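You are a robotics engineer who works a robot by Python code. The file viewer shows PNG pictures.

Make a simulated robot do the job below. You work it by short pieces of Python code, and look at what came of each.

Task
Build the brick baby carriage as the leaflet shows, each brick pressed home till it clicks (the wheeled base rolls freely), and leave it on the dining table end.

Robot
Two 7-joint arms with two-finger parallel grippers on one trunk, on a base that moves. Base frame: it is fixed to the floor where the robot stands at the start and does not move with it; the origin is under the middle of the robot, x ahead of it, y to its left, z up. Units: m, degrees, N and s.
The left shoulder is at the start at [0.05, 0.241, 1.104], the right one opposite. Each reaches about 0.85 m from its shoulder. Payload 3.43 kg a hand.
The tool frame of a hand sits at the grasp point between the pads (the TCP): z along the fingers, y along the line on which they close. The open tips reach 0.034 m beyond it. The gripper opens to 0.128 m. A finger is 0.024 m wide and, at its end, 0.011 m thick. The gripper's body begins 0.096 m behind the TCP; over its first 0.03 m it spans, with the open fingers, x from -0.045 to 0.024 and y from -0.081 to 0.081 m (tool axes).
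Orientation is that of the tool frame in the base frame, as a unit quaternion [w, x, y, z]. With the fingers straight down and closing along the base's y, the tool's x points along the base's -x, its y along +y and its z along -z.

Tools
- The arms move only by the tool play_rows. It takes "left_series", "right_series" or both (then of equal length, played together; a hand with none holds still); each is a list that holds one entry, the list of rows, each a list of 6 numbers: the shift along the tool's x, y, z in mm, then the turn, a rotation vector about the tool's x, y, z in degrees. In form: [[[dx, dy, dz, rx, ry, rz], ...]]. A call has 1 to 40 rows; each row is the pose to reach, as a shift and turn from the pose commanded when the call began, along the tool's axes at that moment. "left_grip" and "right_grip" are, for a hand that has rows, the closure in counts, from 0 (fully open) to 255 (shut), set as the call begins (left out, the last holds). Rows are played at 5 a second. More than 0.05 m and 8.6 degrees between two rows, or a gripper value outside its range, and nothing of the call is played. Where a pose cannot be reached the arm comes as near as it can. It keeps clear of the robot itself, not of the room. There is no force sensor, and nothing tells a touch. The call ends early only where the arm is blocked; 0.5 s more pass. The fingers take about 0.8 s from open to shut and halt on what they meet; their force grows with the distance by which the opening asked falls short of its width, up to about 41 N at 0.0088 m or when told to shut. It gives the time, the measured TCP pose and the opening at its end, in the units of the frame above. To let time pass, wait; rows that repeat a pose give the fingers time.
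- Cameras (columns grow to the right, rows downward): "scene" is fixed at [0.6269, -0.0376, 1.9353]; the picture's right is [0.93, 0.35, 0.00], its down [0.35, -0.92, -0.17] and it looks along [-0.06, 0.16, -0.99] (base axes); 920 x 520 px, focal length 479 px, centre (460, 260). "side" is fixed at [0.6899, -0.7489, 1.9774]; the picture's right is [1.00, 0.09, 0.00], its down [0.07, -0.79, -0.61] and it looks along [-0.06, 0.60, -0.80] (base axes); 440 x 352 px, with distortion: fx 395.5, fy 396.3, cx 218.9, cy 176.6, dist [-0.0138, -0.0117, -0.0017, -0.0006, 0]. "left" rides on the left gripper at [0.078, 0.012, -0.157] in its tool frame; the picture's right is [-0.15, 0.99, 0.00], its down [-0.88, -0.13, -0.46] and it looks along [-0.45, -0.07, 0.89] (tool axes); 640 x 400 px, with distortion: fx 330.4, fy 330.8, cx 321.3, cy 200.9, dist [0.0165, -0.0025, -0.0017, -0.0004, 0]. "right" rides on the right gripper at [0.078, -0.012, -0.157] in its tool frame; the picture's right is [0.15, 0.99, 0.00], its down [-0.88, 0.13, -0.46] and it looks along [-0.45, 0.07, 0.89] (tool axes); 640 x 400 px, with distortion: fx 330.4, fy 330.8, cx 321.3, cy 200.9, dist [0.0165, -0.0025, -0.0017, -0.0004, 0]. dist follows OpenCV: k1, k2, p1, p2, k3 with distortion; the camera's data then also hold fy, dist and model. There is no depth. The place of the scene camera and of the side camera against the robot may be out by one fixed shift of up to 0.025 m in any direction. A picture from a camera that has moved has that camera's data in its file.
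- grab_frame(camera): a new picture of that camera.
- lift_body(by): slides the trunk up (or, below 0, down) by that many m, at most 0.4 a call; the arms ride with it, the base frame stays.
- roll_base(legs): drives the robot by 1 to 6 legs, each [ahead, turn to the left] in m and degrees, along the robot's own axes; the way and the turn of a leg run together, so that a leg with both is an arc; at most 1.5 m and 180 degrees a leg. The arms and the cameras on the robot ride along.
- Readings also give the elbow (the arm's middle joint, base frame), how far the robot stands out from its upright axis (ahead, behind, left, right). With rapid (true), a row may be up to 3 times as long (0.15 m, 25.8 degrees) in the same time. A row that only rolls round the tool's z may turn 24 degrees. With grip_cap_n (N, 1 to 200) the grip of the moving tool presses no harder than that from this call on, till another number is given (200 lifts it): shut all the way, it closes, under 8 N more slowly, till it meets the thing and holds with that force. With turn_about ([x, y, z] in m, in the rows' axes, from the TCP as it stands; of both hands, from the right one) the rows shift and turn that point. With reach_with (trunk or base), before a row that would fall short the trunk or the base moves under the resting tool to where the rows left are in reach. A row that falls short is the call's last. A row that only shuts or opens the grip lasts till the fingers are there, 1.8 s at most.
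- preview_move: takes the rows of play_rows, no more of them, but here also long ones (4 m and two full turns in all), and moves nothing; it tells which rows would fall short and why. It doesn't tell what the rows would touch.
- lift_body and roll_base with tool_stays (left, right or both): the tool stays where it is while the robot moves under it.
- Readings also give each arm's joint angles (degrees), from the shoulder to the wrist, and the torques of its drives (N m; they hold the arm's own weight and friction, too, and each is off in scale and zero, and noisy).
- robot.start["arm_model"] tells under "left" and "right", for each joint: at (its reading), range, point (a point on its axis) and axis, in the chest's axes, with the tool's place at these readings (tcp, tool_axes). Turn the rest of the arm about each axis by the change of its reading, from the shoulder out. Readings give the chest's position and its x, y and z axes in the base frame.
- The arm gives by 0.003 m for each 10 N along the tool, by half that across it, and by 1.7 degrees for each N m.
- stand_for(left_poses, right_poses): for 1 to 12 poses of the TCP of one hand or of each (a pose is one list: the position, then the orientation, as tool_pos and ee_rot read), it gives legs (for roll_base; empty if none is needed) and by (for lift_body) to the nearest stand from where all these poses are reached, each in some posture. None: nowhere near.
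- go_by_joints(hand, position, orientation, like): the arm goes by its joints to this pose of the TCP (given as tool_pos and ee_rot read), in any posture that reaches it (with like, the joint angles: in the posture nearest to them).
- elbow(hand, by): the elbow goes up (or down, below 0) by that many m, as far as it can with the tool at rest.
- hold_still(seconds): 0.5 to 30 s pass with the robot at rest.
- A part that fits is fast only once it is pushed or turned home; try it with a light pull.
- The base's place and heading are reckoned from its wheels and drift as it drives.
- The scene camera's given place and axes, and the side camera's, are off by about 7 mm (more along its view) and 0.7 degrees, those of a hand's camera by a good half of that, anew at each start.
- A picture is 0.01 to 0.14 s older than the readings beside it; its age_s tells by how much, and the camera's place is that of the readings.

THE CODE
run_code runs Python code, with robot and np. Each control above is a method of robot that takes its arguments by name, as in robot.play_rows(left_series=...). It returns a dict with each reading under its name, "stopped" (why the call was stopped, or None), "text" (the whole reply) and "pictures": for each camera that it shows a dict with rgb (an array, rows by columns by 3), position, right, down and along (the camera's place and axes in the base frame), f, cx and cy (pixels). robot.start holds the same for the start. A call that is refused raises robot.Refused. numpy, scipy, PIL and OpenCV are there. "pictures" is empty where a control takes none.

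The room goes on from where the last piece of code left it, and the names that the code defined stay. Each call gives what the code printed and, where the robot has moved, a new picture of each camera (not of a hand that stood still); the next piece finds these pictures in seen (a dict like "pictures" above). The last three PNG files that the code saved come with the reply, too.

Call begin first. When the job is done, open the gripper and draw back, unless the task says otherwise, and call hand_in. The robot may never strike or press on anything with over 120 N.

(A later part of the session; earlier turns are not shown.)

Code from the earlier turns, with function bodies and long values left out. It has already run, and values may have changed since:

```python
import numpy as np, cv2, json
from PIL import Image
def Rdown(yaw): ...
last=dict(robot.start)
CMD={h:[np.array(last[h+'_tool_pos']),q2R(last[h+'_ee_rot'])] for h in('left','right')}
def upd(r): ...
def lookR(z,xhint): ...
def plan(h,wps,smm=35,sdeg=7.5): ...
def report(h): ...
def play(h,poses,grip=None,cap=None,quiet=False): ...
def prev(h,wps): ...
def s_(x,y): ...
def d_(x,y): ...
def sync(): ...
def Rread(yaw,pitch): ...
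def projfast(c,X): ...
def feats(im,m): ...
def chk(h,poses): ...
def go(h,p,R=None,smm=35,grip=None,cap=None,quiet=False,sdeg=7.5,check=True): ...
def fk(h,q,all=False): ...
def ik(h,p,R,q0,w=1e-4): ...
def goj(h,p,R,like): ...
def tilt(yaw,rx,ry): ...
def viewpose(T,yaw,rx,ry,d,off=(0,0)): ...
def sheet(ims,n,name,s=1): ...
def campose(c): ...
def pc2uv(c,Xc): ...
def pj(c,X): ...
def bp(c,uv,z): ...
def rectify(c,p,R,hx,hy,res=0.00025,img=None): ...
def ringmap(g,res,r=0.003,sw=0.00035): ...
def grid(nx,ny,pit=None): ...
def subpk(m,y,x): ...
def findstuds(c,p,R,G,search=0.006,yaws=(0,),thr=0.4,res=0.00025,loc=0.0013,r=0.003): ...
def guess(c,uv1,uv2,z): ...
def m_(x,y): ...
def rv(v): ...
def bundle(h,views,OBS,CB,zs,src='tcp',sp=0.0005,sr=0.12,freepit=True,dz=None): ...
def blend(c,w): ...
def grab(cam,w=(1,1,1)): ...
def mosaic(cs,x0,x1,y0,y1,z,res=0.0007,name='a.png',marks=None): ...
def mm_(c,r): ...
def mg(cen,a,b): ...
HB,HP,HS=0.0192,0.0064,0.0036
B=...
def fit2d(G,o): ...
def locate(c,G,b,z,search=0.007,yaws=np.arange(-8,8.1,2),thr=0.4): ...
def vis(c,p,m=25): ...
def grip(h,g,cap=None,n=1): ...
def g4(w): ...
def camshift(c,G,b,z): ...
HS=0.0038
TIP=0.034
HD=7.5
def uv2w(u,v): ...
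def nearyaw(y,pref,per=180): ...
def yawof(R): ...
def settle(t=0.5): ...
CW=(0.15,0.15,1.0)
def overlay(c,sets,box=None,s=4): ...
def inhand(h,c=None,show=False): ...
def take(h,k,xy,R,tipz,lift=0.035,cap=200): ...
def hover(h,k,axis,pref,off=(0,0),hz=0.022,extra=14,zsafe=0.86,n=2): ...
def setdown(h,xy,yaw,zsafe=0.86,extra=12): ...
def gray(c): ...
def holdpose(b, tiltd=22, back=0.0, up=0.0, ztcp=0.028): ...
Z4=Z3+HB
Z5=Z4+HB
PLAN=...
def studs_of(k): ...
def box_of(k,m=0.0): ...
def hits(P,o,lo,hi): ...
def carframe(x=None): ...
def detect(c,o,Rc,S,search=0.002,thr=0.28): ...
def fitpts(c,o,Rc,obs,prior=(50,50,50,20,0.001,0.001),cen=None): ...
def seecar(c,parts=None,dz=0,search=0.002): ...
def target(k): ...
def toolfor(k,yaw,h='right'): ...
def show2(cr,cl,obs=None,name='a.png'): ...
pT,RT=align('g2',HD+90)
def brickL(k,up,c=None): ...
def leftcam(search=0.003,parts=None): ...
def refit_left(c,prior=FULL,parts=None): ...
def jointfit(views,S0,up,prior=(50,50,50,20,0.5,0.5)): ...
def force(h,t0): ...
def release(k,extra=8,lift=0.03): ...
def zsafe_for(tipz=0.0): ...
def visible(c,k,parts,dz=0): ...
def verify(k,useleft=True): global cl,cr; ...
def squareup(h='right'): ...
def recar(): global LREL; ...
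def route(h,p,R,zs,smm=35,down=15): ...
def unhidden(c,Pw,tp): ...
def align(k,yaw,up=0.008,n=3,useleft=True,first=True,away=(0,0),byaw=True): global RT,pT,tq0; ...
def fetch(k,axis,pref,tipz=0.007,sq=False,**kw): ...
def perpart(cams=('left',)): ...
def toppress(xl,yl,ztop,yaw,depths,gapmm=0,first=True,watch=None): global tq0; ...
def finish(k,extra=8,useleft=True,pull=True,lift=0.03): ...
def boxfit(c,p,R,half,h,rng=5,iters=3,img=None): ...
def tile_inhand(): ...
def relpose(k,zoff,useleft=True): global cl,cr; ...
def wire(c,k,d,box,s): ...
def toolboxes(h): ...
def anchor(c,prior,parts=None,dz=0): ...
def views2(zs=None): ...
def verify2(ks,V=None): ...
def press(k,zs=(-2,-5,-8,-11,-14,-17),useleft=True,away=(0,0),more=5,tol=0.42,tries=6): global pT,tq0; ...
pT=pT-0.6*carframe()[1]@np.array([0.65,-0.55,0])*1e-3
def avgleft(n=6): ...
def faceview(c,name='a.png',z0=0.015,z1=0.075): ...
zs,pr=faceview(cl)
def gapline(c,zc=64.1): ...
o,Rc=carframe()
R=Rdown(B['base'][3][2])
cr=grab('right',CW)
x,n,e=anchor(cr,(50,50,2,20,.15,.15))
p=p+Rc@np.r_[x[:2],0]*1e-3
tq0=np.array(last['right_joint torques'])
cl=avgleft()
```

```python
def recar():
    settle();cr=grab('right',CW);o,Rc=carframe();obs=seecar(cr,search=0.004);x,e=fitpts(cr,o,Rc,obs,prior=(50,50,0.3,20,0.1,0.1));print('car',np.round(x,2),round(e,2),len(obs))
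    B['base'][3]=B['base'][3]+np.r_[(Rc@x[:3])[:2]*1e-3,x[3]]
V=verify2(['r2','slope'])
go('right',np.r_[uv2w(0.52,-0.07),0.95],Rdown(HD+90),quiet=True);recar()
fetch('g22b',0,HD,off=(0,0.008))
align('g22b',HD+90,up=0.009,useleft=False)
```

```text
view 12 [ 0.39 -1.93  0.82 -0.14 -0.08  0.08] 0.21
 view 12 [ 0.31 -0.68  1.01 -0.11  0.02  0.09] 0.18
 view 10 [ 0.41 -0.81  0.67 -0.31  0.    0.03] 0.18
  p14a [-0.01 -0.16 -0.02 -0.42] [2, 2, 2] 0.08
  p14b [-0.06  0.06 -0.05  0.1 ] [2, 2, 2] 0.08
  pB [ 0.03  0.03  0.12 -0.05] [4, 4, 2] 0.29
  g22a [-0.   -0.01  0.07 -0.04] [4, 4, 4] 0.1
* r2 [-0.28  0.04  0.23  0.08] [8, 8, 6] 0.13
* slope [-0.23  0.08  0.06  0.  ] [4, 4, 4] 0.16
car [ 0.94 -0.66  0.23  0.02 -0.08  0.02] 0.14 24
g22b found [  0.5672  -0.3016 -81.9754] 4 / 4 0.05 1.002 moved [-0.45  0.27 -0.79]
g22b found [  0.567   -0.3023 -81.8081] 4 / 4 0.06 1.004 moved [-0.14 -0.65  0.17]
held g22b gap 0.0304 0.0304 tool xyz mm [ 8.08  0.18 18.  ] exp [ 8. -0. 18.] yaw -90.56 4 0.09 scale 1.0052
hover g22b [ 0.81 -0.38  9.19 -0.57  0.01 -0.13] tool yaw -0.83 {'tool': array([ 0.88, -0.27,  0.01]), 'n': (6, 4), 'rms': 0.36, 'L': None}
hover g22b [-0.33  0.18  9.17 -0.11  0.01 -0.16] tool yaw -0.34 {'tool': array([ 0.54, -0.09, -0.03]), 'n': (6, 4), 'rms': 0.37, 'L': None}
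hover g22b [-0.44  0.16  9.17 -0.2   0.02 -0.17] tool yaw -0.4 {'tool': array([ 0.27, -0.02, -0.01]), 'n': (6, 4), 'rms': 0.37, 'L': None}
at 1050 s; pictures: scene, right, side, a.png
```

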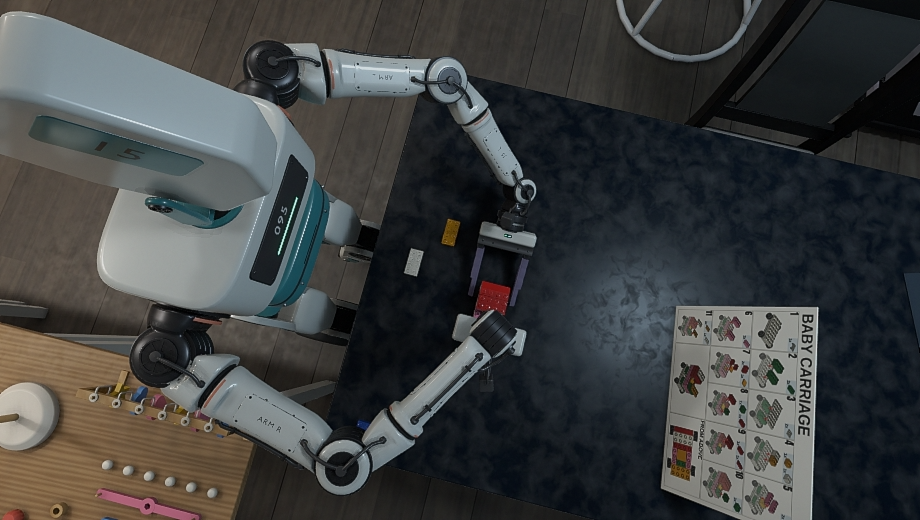

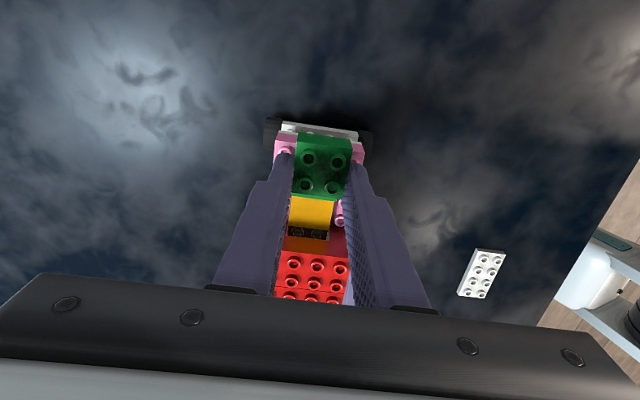

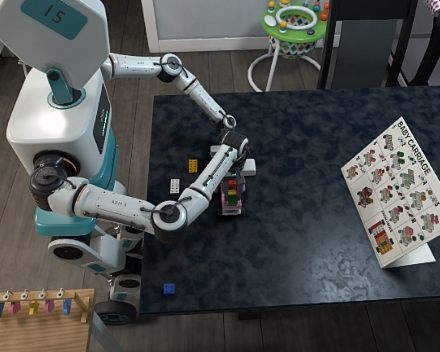

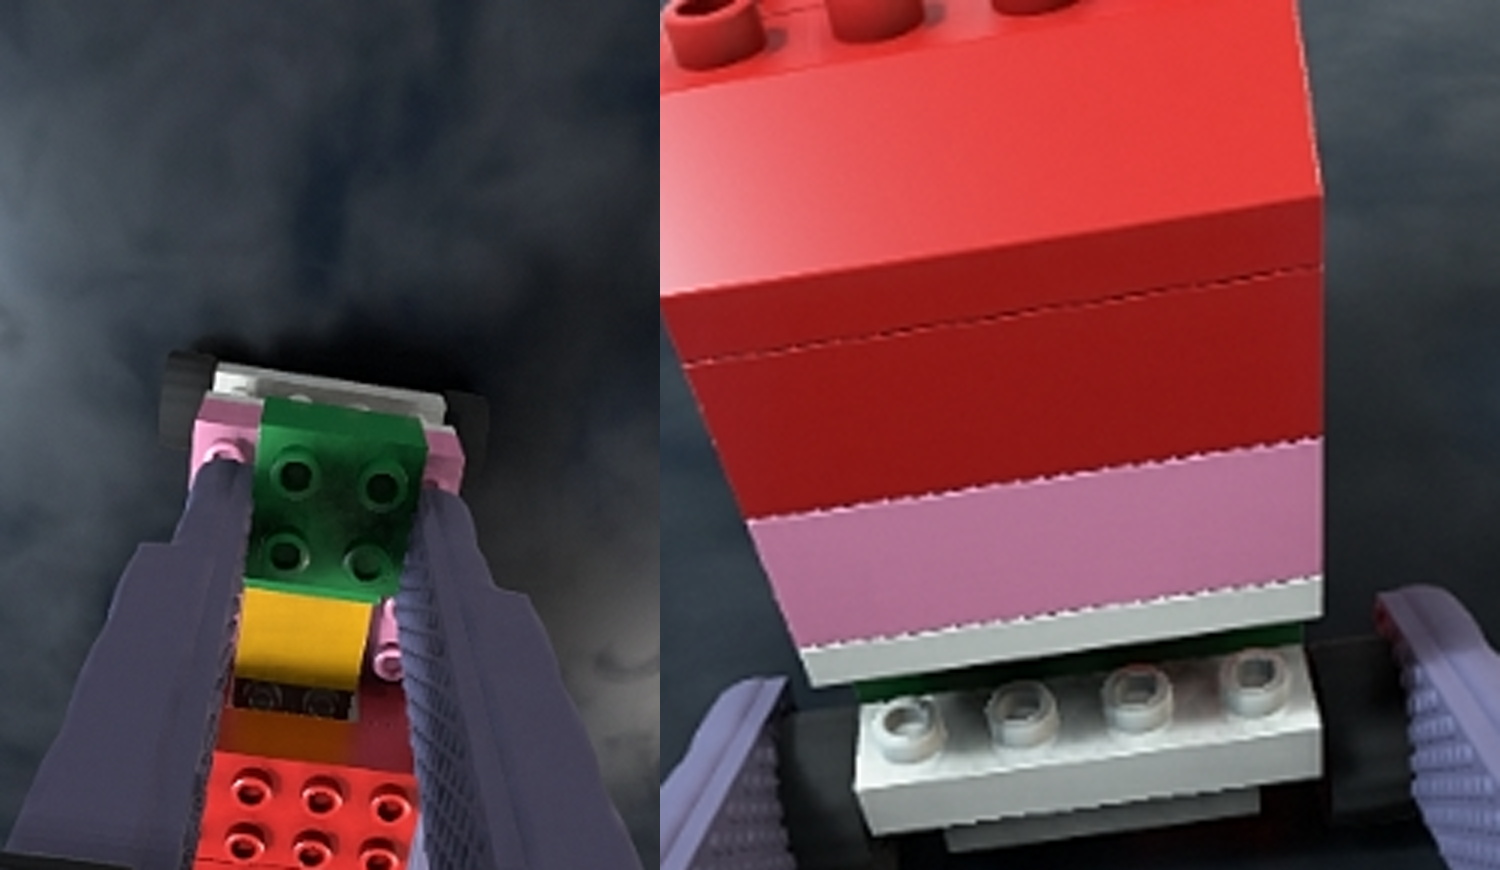

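```python
if press('g22b',zs=(-2,-5,-8),more=7,useleft=False,tol=0.5):
    finish('g22b',lift=0.05,useleft=False,pull=False)
```

```text
z 1.5 [ 0.95  0.25  1.76 -0.11  0.01 -0.14] [1.52 0.1  0.02] (3, 4) 0.36 F [ 0.4 -0.   3.5]
 z 1.5 [-0.1   0.17  3.1  -0.16  0.01 -0.18] [1.04 0.17 1.35] (3, 4) 0.38 F [-0.   0.1  2.8]
 z -2 [ 1.34  0.53 -1.72 -0.2  -0.01 -0.14] [2.49 0.51 0.03] (3, 4) 0.36 F [-0.2  0.2  4.7]
at 1055 s; pictures: scene, right, side, a.png
```

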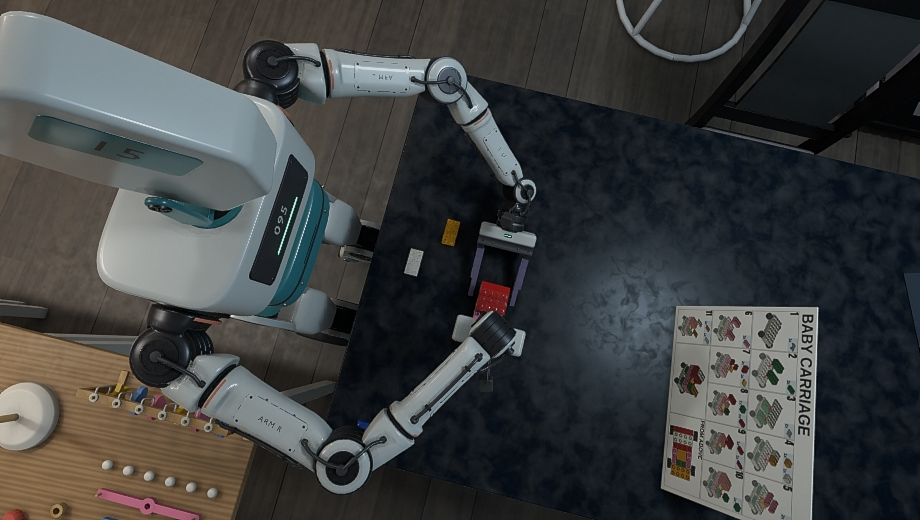

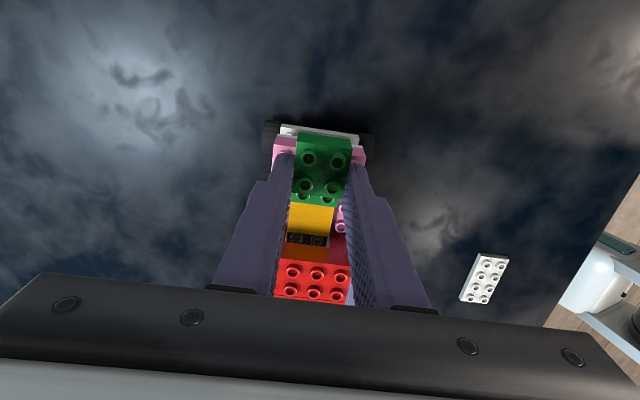

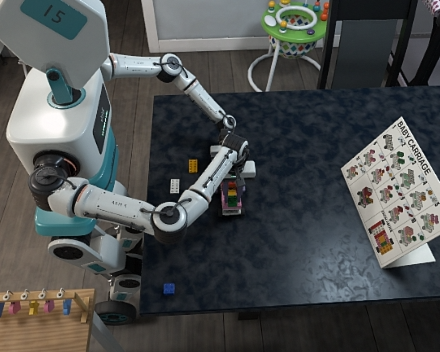

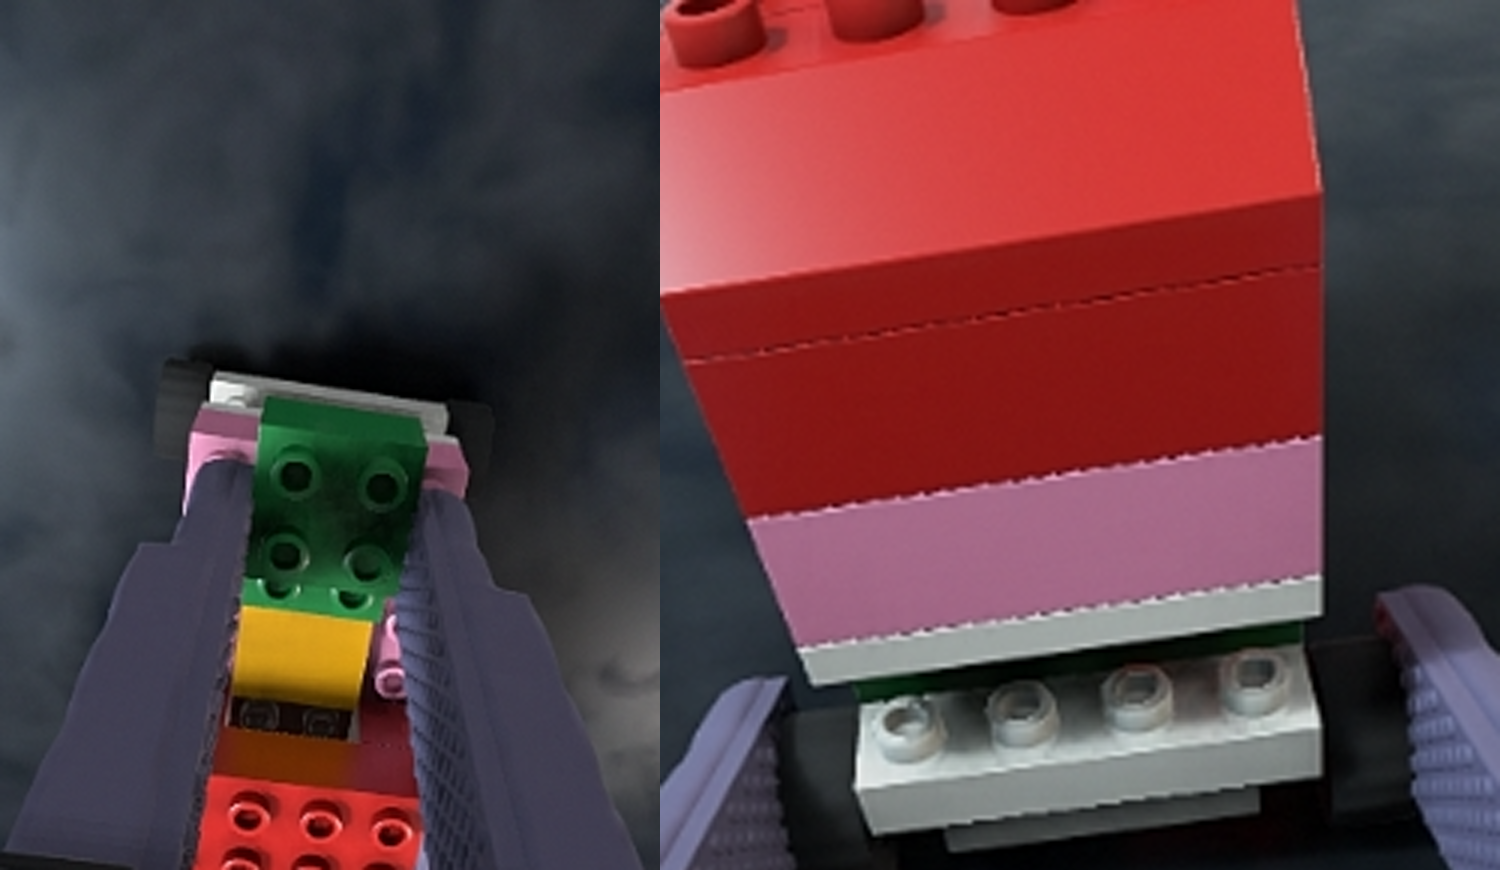

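```python
for z in(-5,-8,-11):
    go('right',pT+[0,0,z*1e-3],RT,quiet=True,check=False,smm=4.3);settle()
    y,inf=relpose('g22b',z*1e-3,False);F=force('right',tq0);print(z,np.round(y,2),inf,np.round(F,1),round((last['right_tool_pos'][2]-pT[2])*1000,1),last['left_tool_pos'])
finish('g22b',lift=0.05,useleft=False,pull=False)
V=verify2(['g22b'])
```

```text
-5 [ 0.21  0.41 -0.38 -0.18 -0.   -0.14] {'tool': array([1.36, 0.38, 4.38]), 'n': (3, 4), 'rms': 0.35, 'L': None} [-0.9 -0.8 10.3] 0.4 [0.6422, 0.122, 0.7883]
-8 [-0.14  0.36  0.05 -0.27 -0.   -0.14] {'tool': array([1.01, 0.33, 7.81]), 'n': (3, 4), 'rms': 0.35, 'L': None} [-3.7 -1.8 15.3] 0.3 [0.6413, 0.1234, 0.7885]
-11 [-0.16  0.34  0.05 -0.35  0.02 -0.17] {'tool': array([ 0.97,  0.31, 10.81]), 'n': (3, 4), 'rms': 0.35, 'L': None} [-4.7 -3.1 21.5] 0.3 [0.6412, 0.1237, 0.7886]
verify g22b [-0.27  0.23  1.01 -0.26 -0.19  0.03] [4] 0.07 [(13, array([-0.43,  0.61,  0.23,  0.24]))]
 view 18 [-1.17 -0.33  0.98 -0.01 -0.06 -0.07] 0.11
 view 21 [-0.13  0.23  0.5  -0.11 -0.07 -0.08] 0.17
 view 19 [-0.3  -0.32  0.38 -0.16 -0.06 -0.13] 0.21
  p14a [-0.04 -0.13  0.19 -0.39] [2, 2, 2] 0.1
  p14b [-0.01  0.02  0.05 -0.11] [2, 2, 2] 0.08
  pB [ 0.07 -0.   -0.34 -0.16] [2, 3, 2] 0.31
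  g22a [ 0.1  -0.03  0.32 -0.19] [0, 2, 2] 0.03
  r2 [-0.05  0.02  0.13  0.02] [8, 8, 7] 0.1
  slope [-0.02  0.   -0.04 -0.12] [4, 4, 4] 0.1
* g22b [-0.01  0.17  0.42 -0.3 ] [4, 2, 3] 0.15
at 1070 s; pictures: scene, right, side, a.png
```

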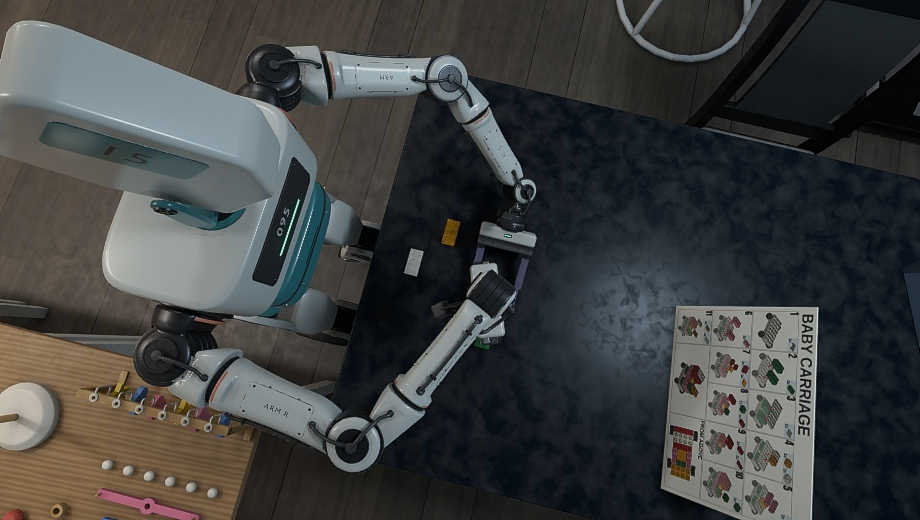

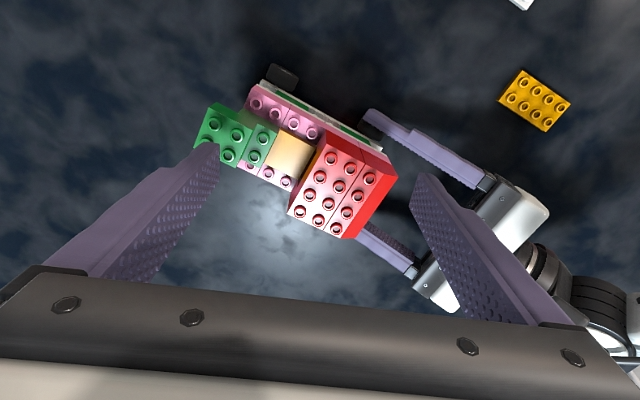

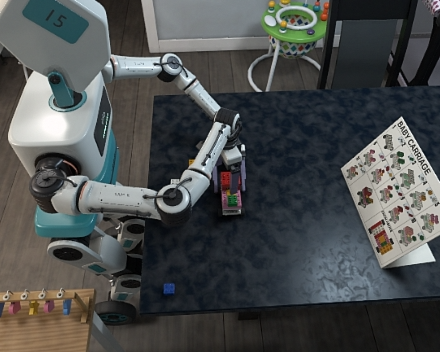

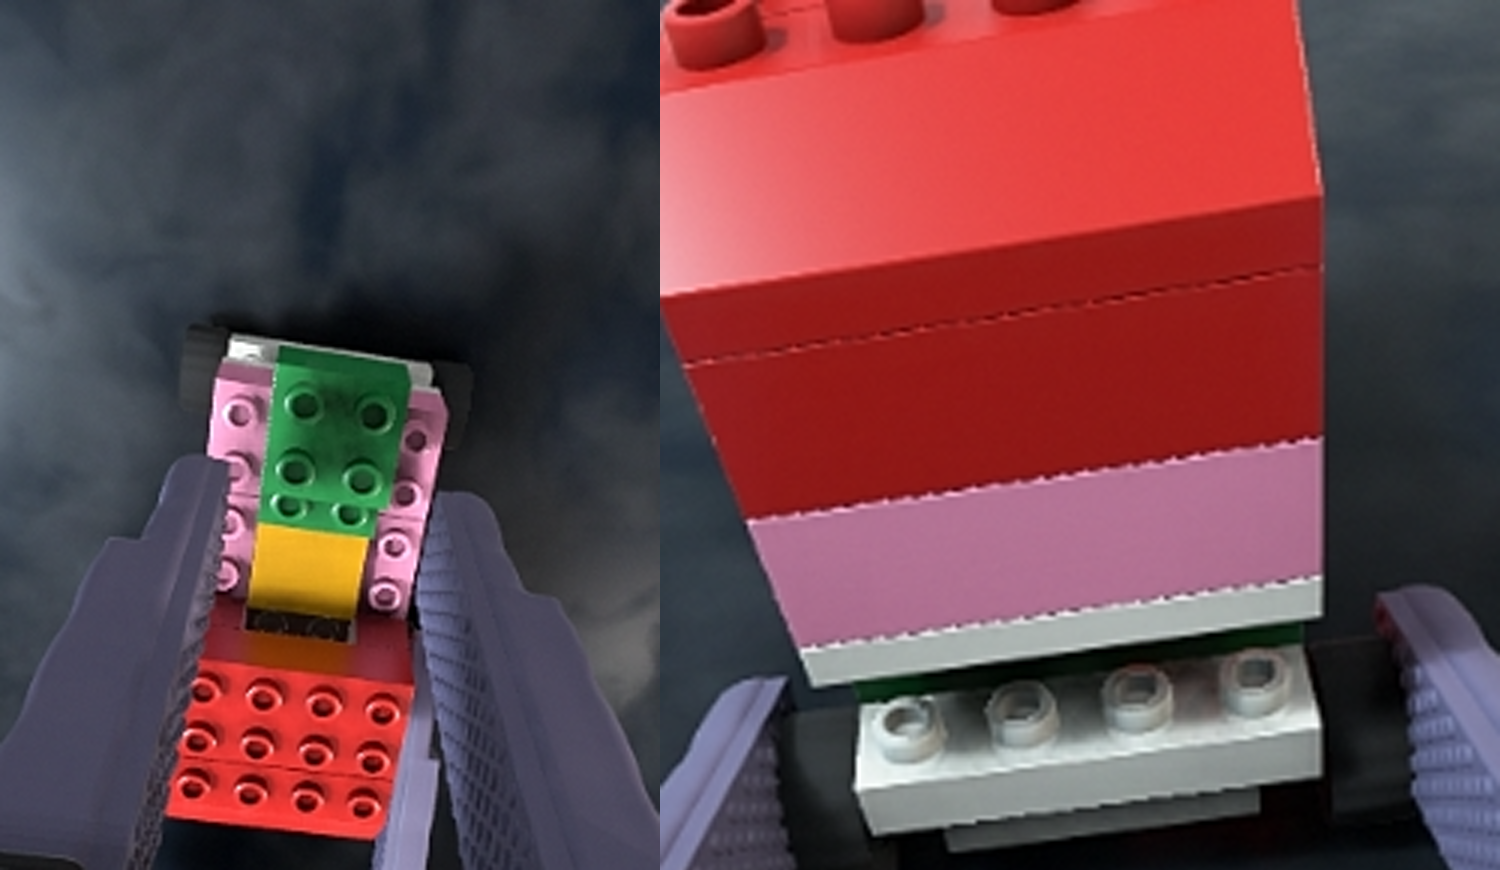

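```python
def _relpose(k,zoff,useleft=True):
    global cr,cl
    o,Rc=carframe();cr=grab('right',(1,1,0));cr['tR']=CMD['right'][1].copy()
    zm=cr['tp'][2]-CMD['right'][0][2];cr['tp']=CMD['right'][0]+[0,0,zm if zoff<0.0036 else 0];dzm=cr['tp'][2]-CMD['right'][0][2]
    x,n,e=anchor(cr,(50,50,2,20,0.15,0.15));up=zoff+dzm-(x[2]*1e-3 if x is not None else 0);S=studs_of(k)
    tool=Rc.T@(cr['tp']-CMD['right'][0])*1000;lat=Rc@np.r_[(Rc.T@(cr['tp']-pT))[:2],0];oo=o+lat+[0,0,up+0.0003]
    vs_=[(cr,detect(cr,oo,Rc,S,search=0.002,thr=0.22))];cl=leftcam()
    y,e2=jointfit(vs_,S,up+0.0002,prior=(50,50,0.2,20,0.3,0.3))
    return y,dict(tool=np.round(tool,2),n=(n,)+tuple(len(v[1]) for v in vs_),rms=round(e2,2))
go('right',np.r_[uv2w(0.52,-0.04),0.95],Rdown(HD+90),quiet=True);recar()
fetch('wP',0,HD,tipz=0.001)
align('wP',HD+90,up=0.009,useleft=False)
if press('wP',zs=(-3,-7,-10,-13,-16),more=5,useleft=False):
    finish('wP',lift=0.04,useleft=False)
```

```text
car [-0.86  0.03  0.07 -0.06 -0.05 -0.02] 0.13 25
wP found [  0.4371   0.1081 -82.8684] 8 / 8 0.07 1.001 moved [-0.33  0.69 -0.26]
wP found [  0.4371   0.1081 -82.9969] 8 / 8 0.07 1.003 moved [ 0.01 -0.06 -0.13]
held wP gap 0.0628 0.0628 tool xyz mm [-0.96  0.08 24.8 ] exp [ 0.   0.  24.8] yaw -90.21 8 0.08 scale 1.0031
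hover wP [-0.61  0.02  8.91 -0.29 -0.21 -0.16] tool yaw -0.34 {'tool': array([-0.51,  0.08, -0.21]), 'n': (15, 8), 'rms': 0.12}
hover wP [ 0.49 -0.66  9.09  0.22 -0.16 -0.17] tool yaw 0.14 {'tool': array([-0.04, -0.57, -0.01]), 'n': (15, 8), 'rms': 0.11}
hover wP [ 0.57 -0.34  8.4   0.19 -0.16 -0.18] tool yaw 0.12 {'tool': array([ 0.31, -0.62, -0.73]), 'n': (15, 8), 'rms': 0.11}
 z 1.5 [ 0.19  0.08  2.82 -0.05 -0.2  -0.18] [ 0.07 -0.27  1.2 ] (15, 8) 0.11 F [-0.5 -0.9  4.7]
 z -3 [ 0.19  0.06  2.54 -0.03 -0.16 -0.2 ] [ 0.07 -0.26  5.4 ] (15, 8) 0.11 F [-1.6 -1.9 12.2]
 z -7 [ 0.2   0.06  2.2  -0.01 -0.16 -0.19] [ 0.06 -0.23  9.08] (15, 8) 0.11 F [-2.5 -3.5 18.4]
 z -10 [ 0.22  0.09 -0.51  0.01 -0.22 -0.32] [ 0.04 -0.23  9.38] (15, 8) 0.11 F [-2.9 -2.4 19.9]
 z -15 [ 0.24  0.1  -0.6   0.02 -0.12 -0.22] [ 0.05 -0.22 14.34] (15, 8) 0.11 F [-3.3 -4.2 28.2]
 pull [ 0.24  0.08 -0.45 -0.02 -0.22 -0.19] [ 0.11 -0.25 -1.75] (15, 8) [ 0.2  0.5 -1.4]
verify wP [-0.04  0.   -0.   -0.02 -0.17 -0.13] [8] 0.08 [(15, array([0.78, 0.04, 0.38, 0.08]))]
at 1105 s; pictures: scene, right, side, a.png
```

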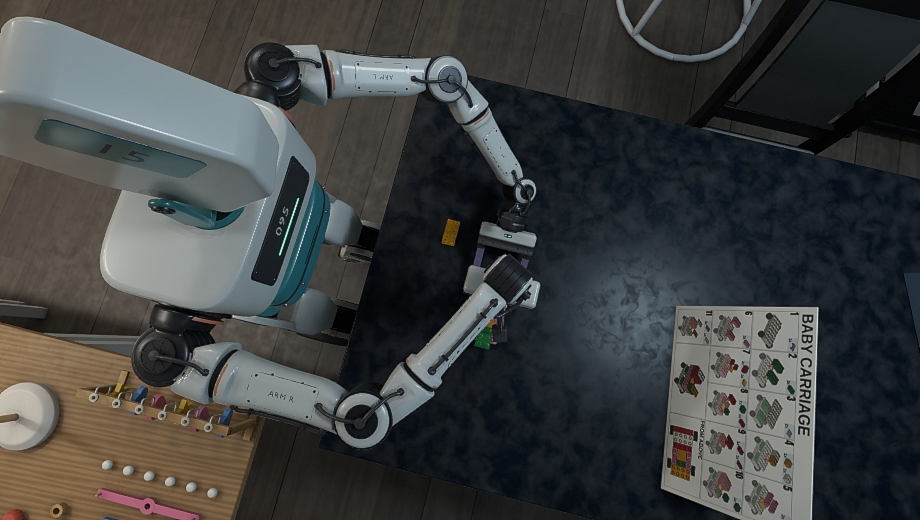

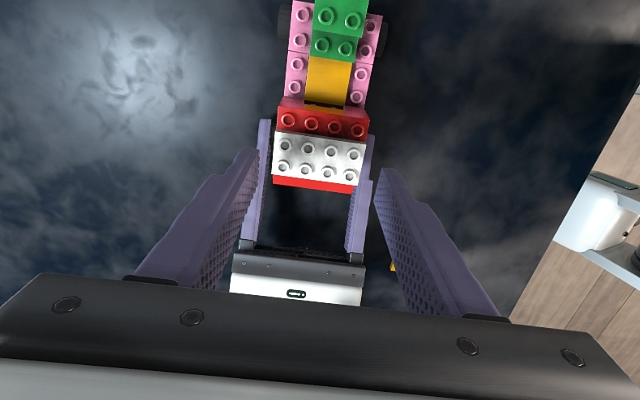

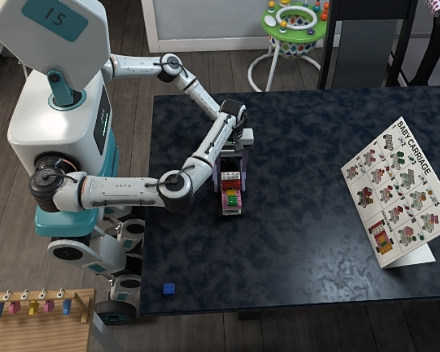

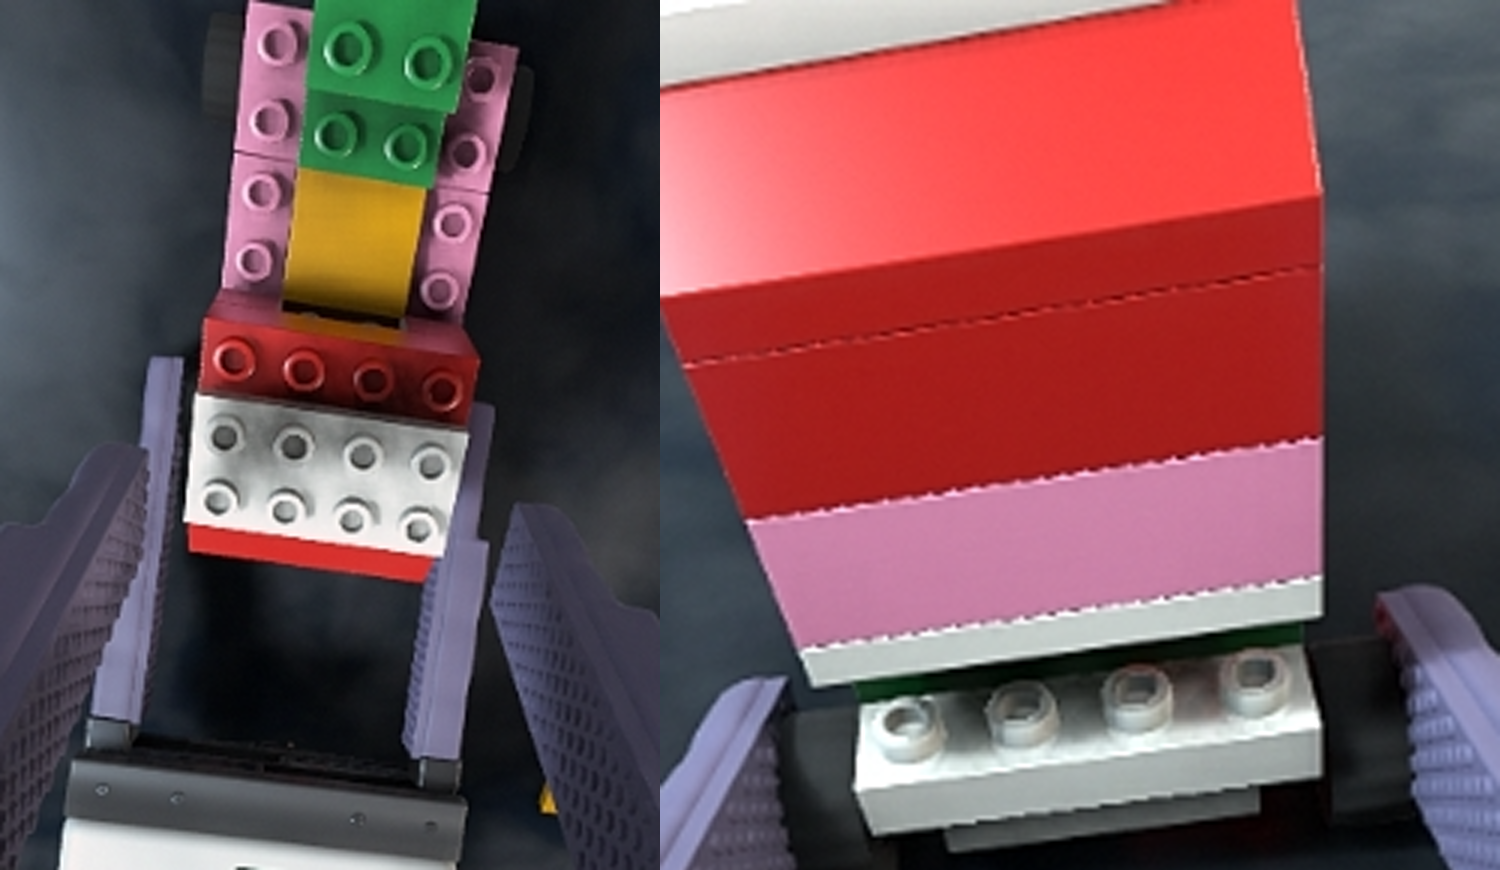

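```python
c0=avgleft(3)
p,R=toppress(0.034,0,Z5+HP+HS,HD+90,(6,12,17,20));go('right',p+[0,0,0.012],R,quiet=True,smm=5)
p,R=toppress(0.003,0,Z5+HS,HD,(6,12));go('right',p+[0,0,0.012],R,quiet=True,smm=5)
go('right',p+[0,0,0.035],R,quiet=True);go('right',np.r_[uv2w(0.52,-0.06),0.96],Rdown(HD+90),quiet=True,grip=g4(80));recar()
c1=avgleft(3)
a=[cv2.resize(np.clip(c['avg'][0:40,195:380],0,255).astype(np.uint8),None,fx=8,fy=8,interpolation=cv2.INTER_CUBIC) for c in(c0,c1)]
Image.fromarray(np.vstack(a)).save('a.png')
```

```text
d 6 tips above [-0.18  0.09  0.5 ] 16 F [-1.6 -2.7 14.5]
 d 12 tips above [-0.14  0.14  0.39] 16 F [-3.  -4.6 25.7]
 d 17 tips above [-0.08  0.16  0.28] 16 F [-4.  -5.7 33.7]
 d 20 tips above [-0.08  0.19  0.26] 16 F [-4.7 -6.5 39.8]
 d 6 tips above [-0.87 -0.2   0.45] 17 F [-1.2 -2.6 11.5]
 d 12 tips above [-0.91 -0.17  0.41] 17 F [-2.2 -4.6 23. ]
car [ 0.5  -0.04  0.17  0.02 -0.12 -0.03] 0.08 22
at 1127 s; pictures: scene, right, side, a.png
```

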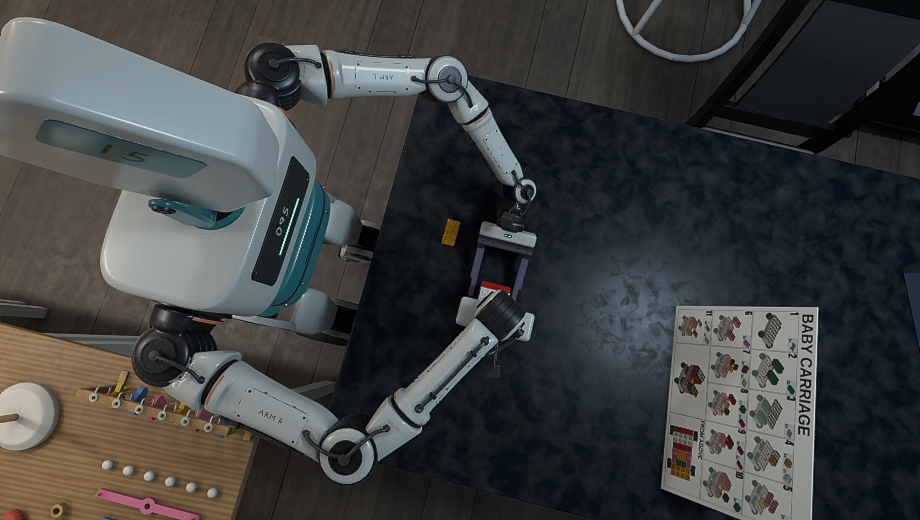

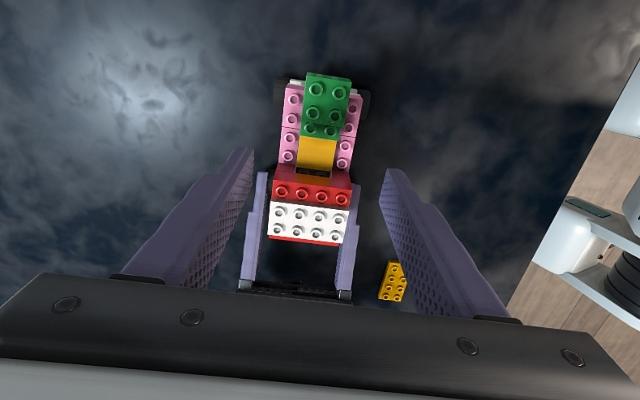

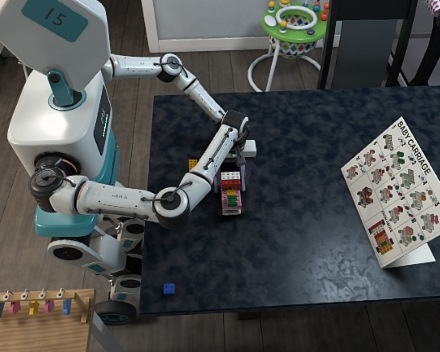

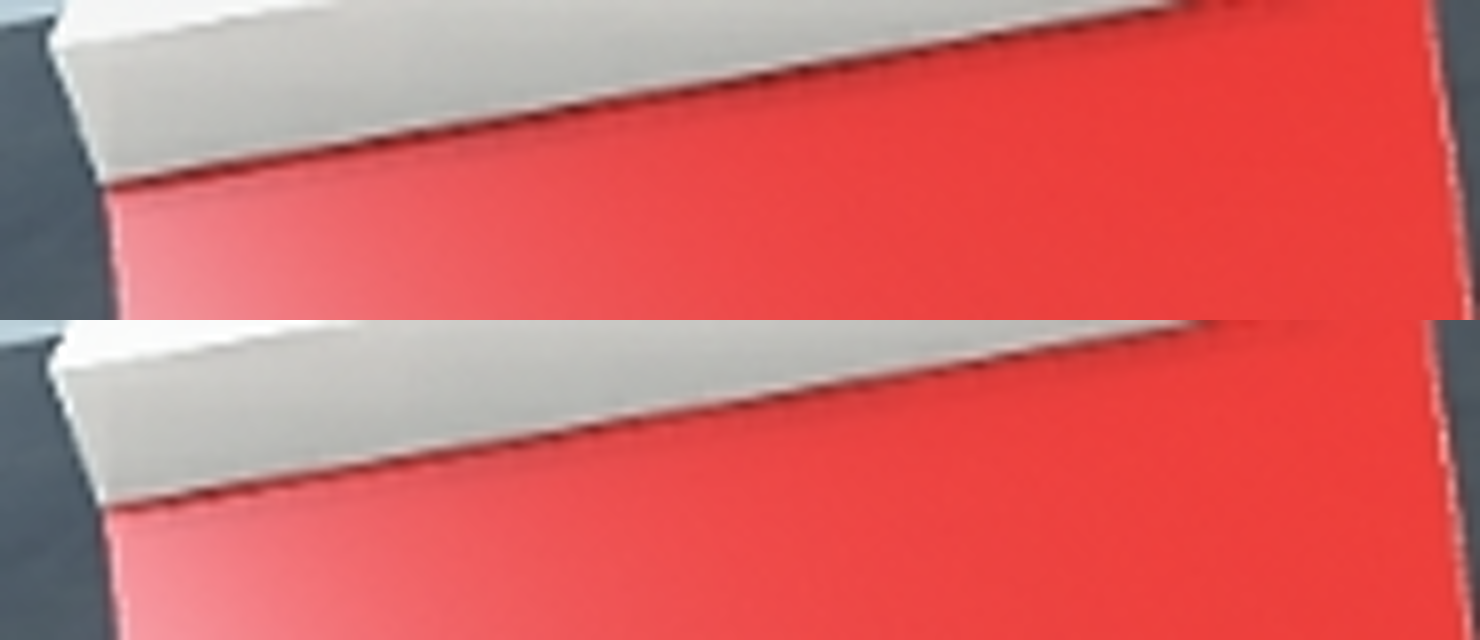

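```python
print(B['yP'],B['base'],B['g22b'],B['wP'])
from PIL import Image
for c in ['scene','side']:
    r=robot.grab_frame(camera=c)
    Image.fromarray(r['pictures'][c]['rgb']).save(f'/tmp/now_{c}.png')
```

```text
[4, 2, 0.0064, array([  0.4938,   0.211 , -82.8493])] [8, 4, 0.032, array([ 0.6513,  0.0547, 97.6888])] [2, 2, 0.0192, array([  0.567 ,  -0.3023, -81.8081])] [4, 2, 0.0064, array([  0.4371,   0.1081, -82.9969])]
at 1127 s; pictures: now_scene.png, now_side.png
```

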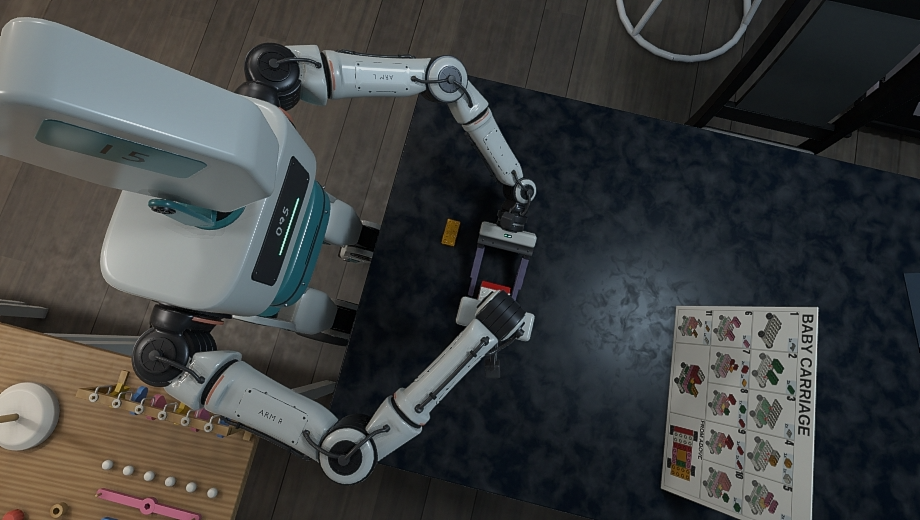

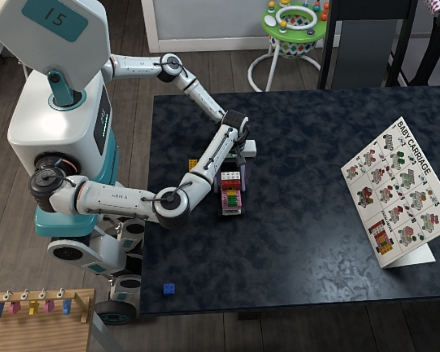

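```python
print(PLAN['yP'],PLAN['g22b'],zsafe_for())
xy,R,wid=hover('right','yP',0,HD,off=(0,0.004),zsafe=zsafe_for())
print(xy,wid)
```

```text
(7, 8, 0, 3, 0.08319999999999998, 0.0064) (7, 8, 1, 2, 0.06399999999999999, 0.0192) 0.9444000000000001
yP found [  0.4935   0.2112 -82.937 ] 8 / 8 0.05 0.998 moved [-0.37  0.19 -0.09]
yP found [  0.4931   0.2113 -83.0024] 8 / 8 0.07 0.998 moved [-0.34  0.15 -0.07]
[0.4971 0.2118] 64
at 1133 s; pictures: scene, right, side, a.png
```

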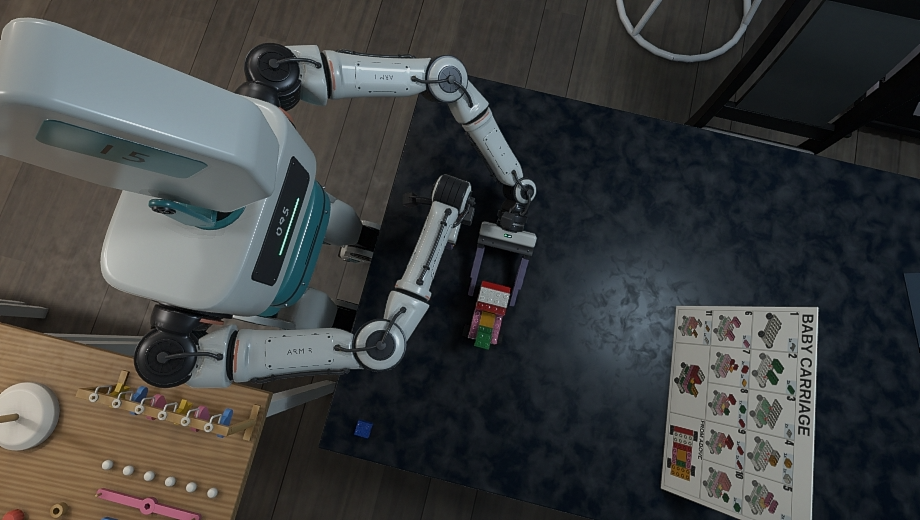

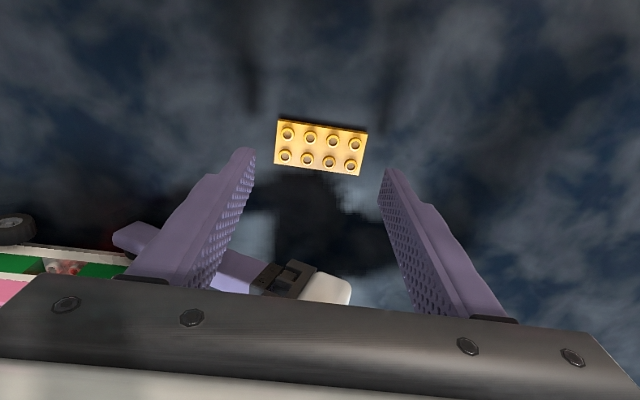

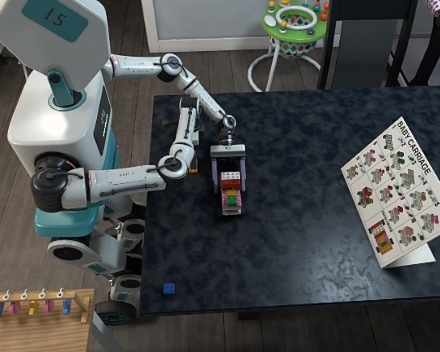

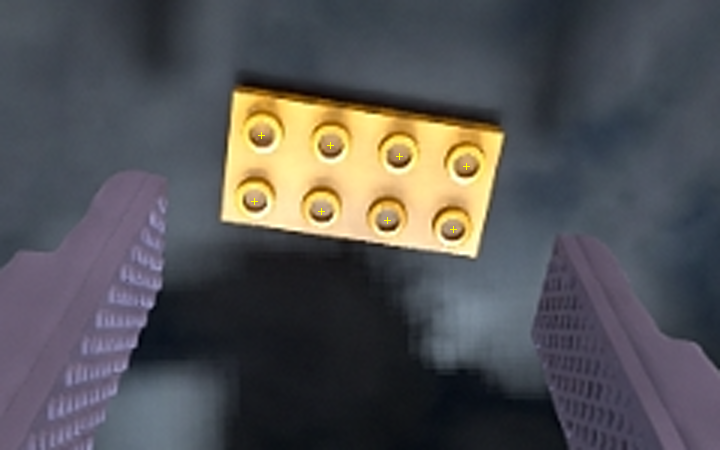

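```python
take('right','yP',xy,R,0.001)
```

```text
held yP gap 0.0627 0.0627 tool xyz mm [ 3.76  0.03 24.8 ] exp [ 4.   0.  24.8] yaw -90.29 8 0.07 scale 0.9998
at 1139 s; pictures: scene, right, side, a.png
```

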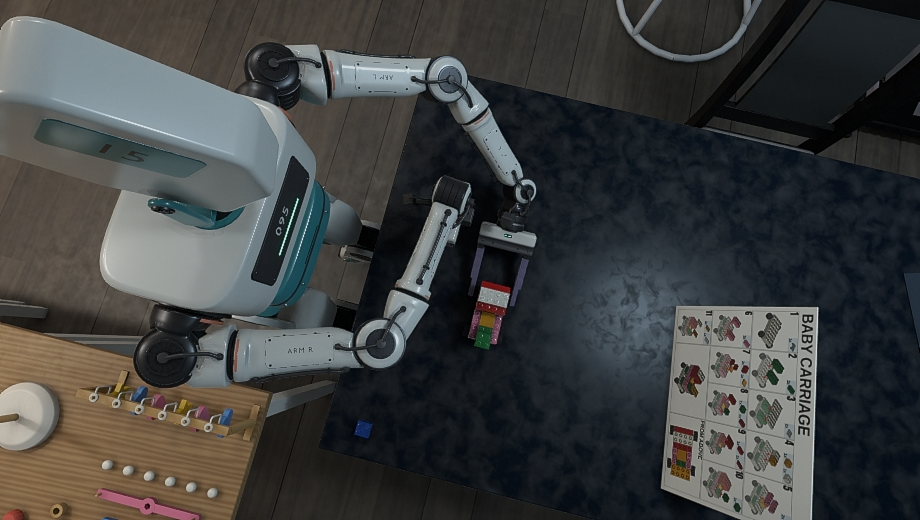

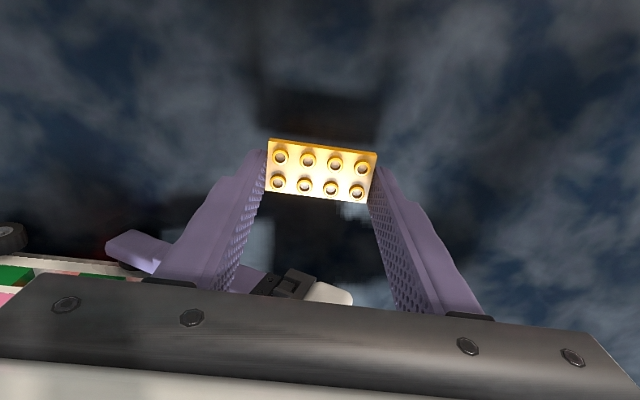

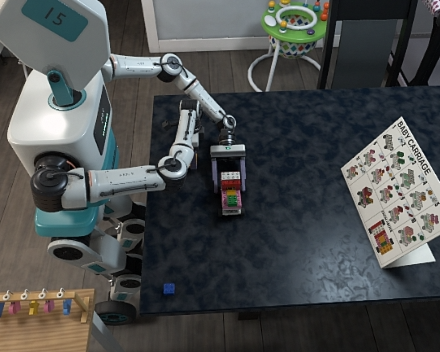

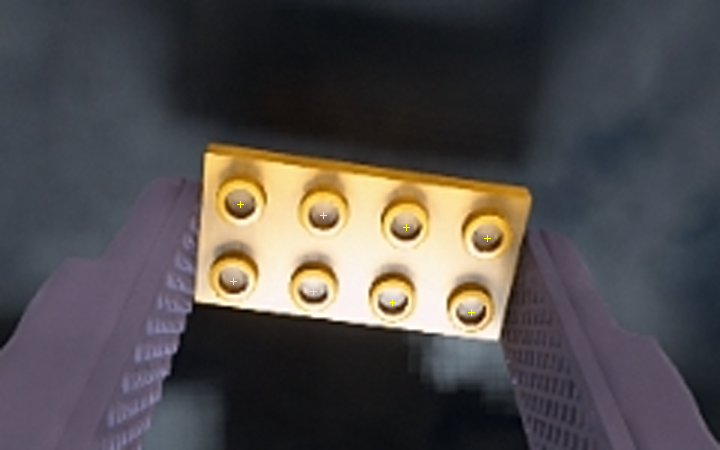

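```python
y=align('yP',HD+90,up=0.009,useleft=False)
```

```text
hover yP [ 0.45 -0.71  8.77 -0.15 -0.22 -0.19] tool yaw -0.27 {'tool': array([ 0.43, -0.7 , -0.03]), 'n': (10, 8), 'rms': 0.18}
hover yP [ 0.28  0.14  8.81 -0.11 -0.23 -0.17] tool yaw -0.22 {'tool': array([ 0.71, -0.56,  0.04]), 'n': (10, 8), 'rms': 0.19}
at 1145 s; pictures: scene, right, side, a.png
```

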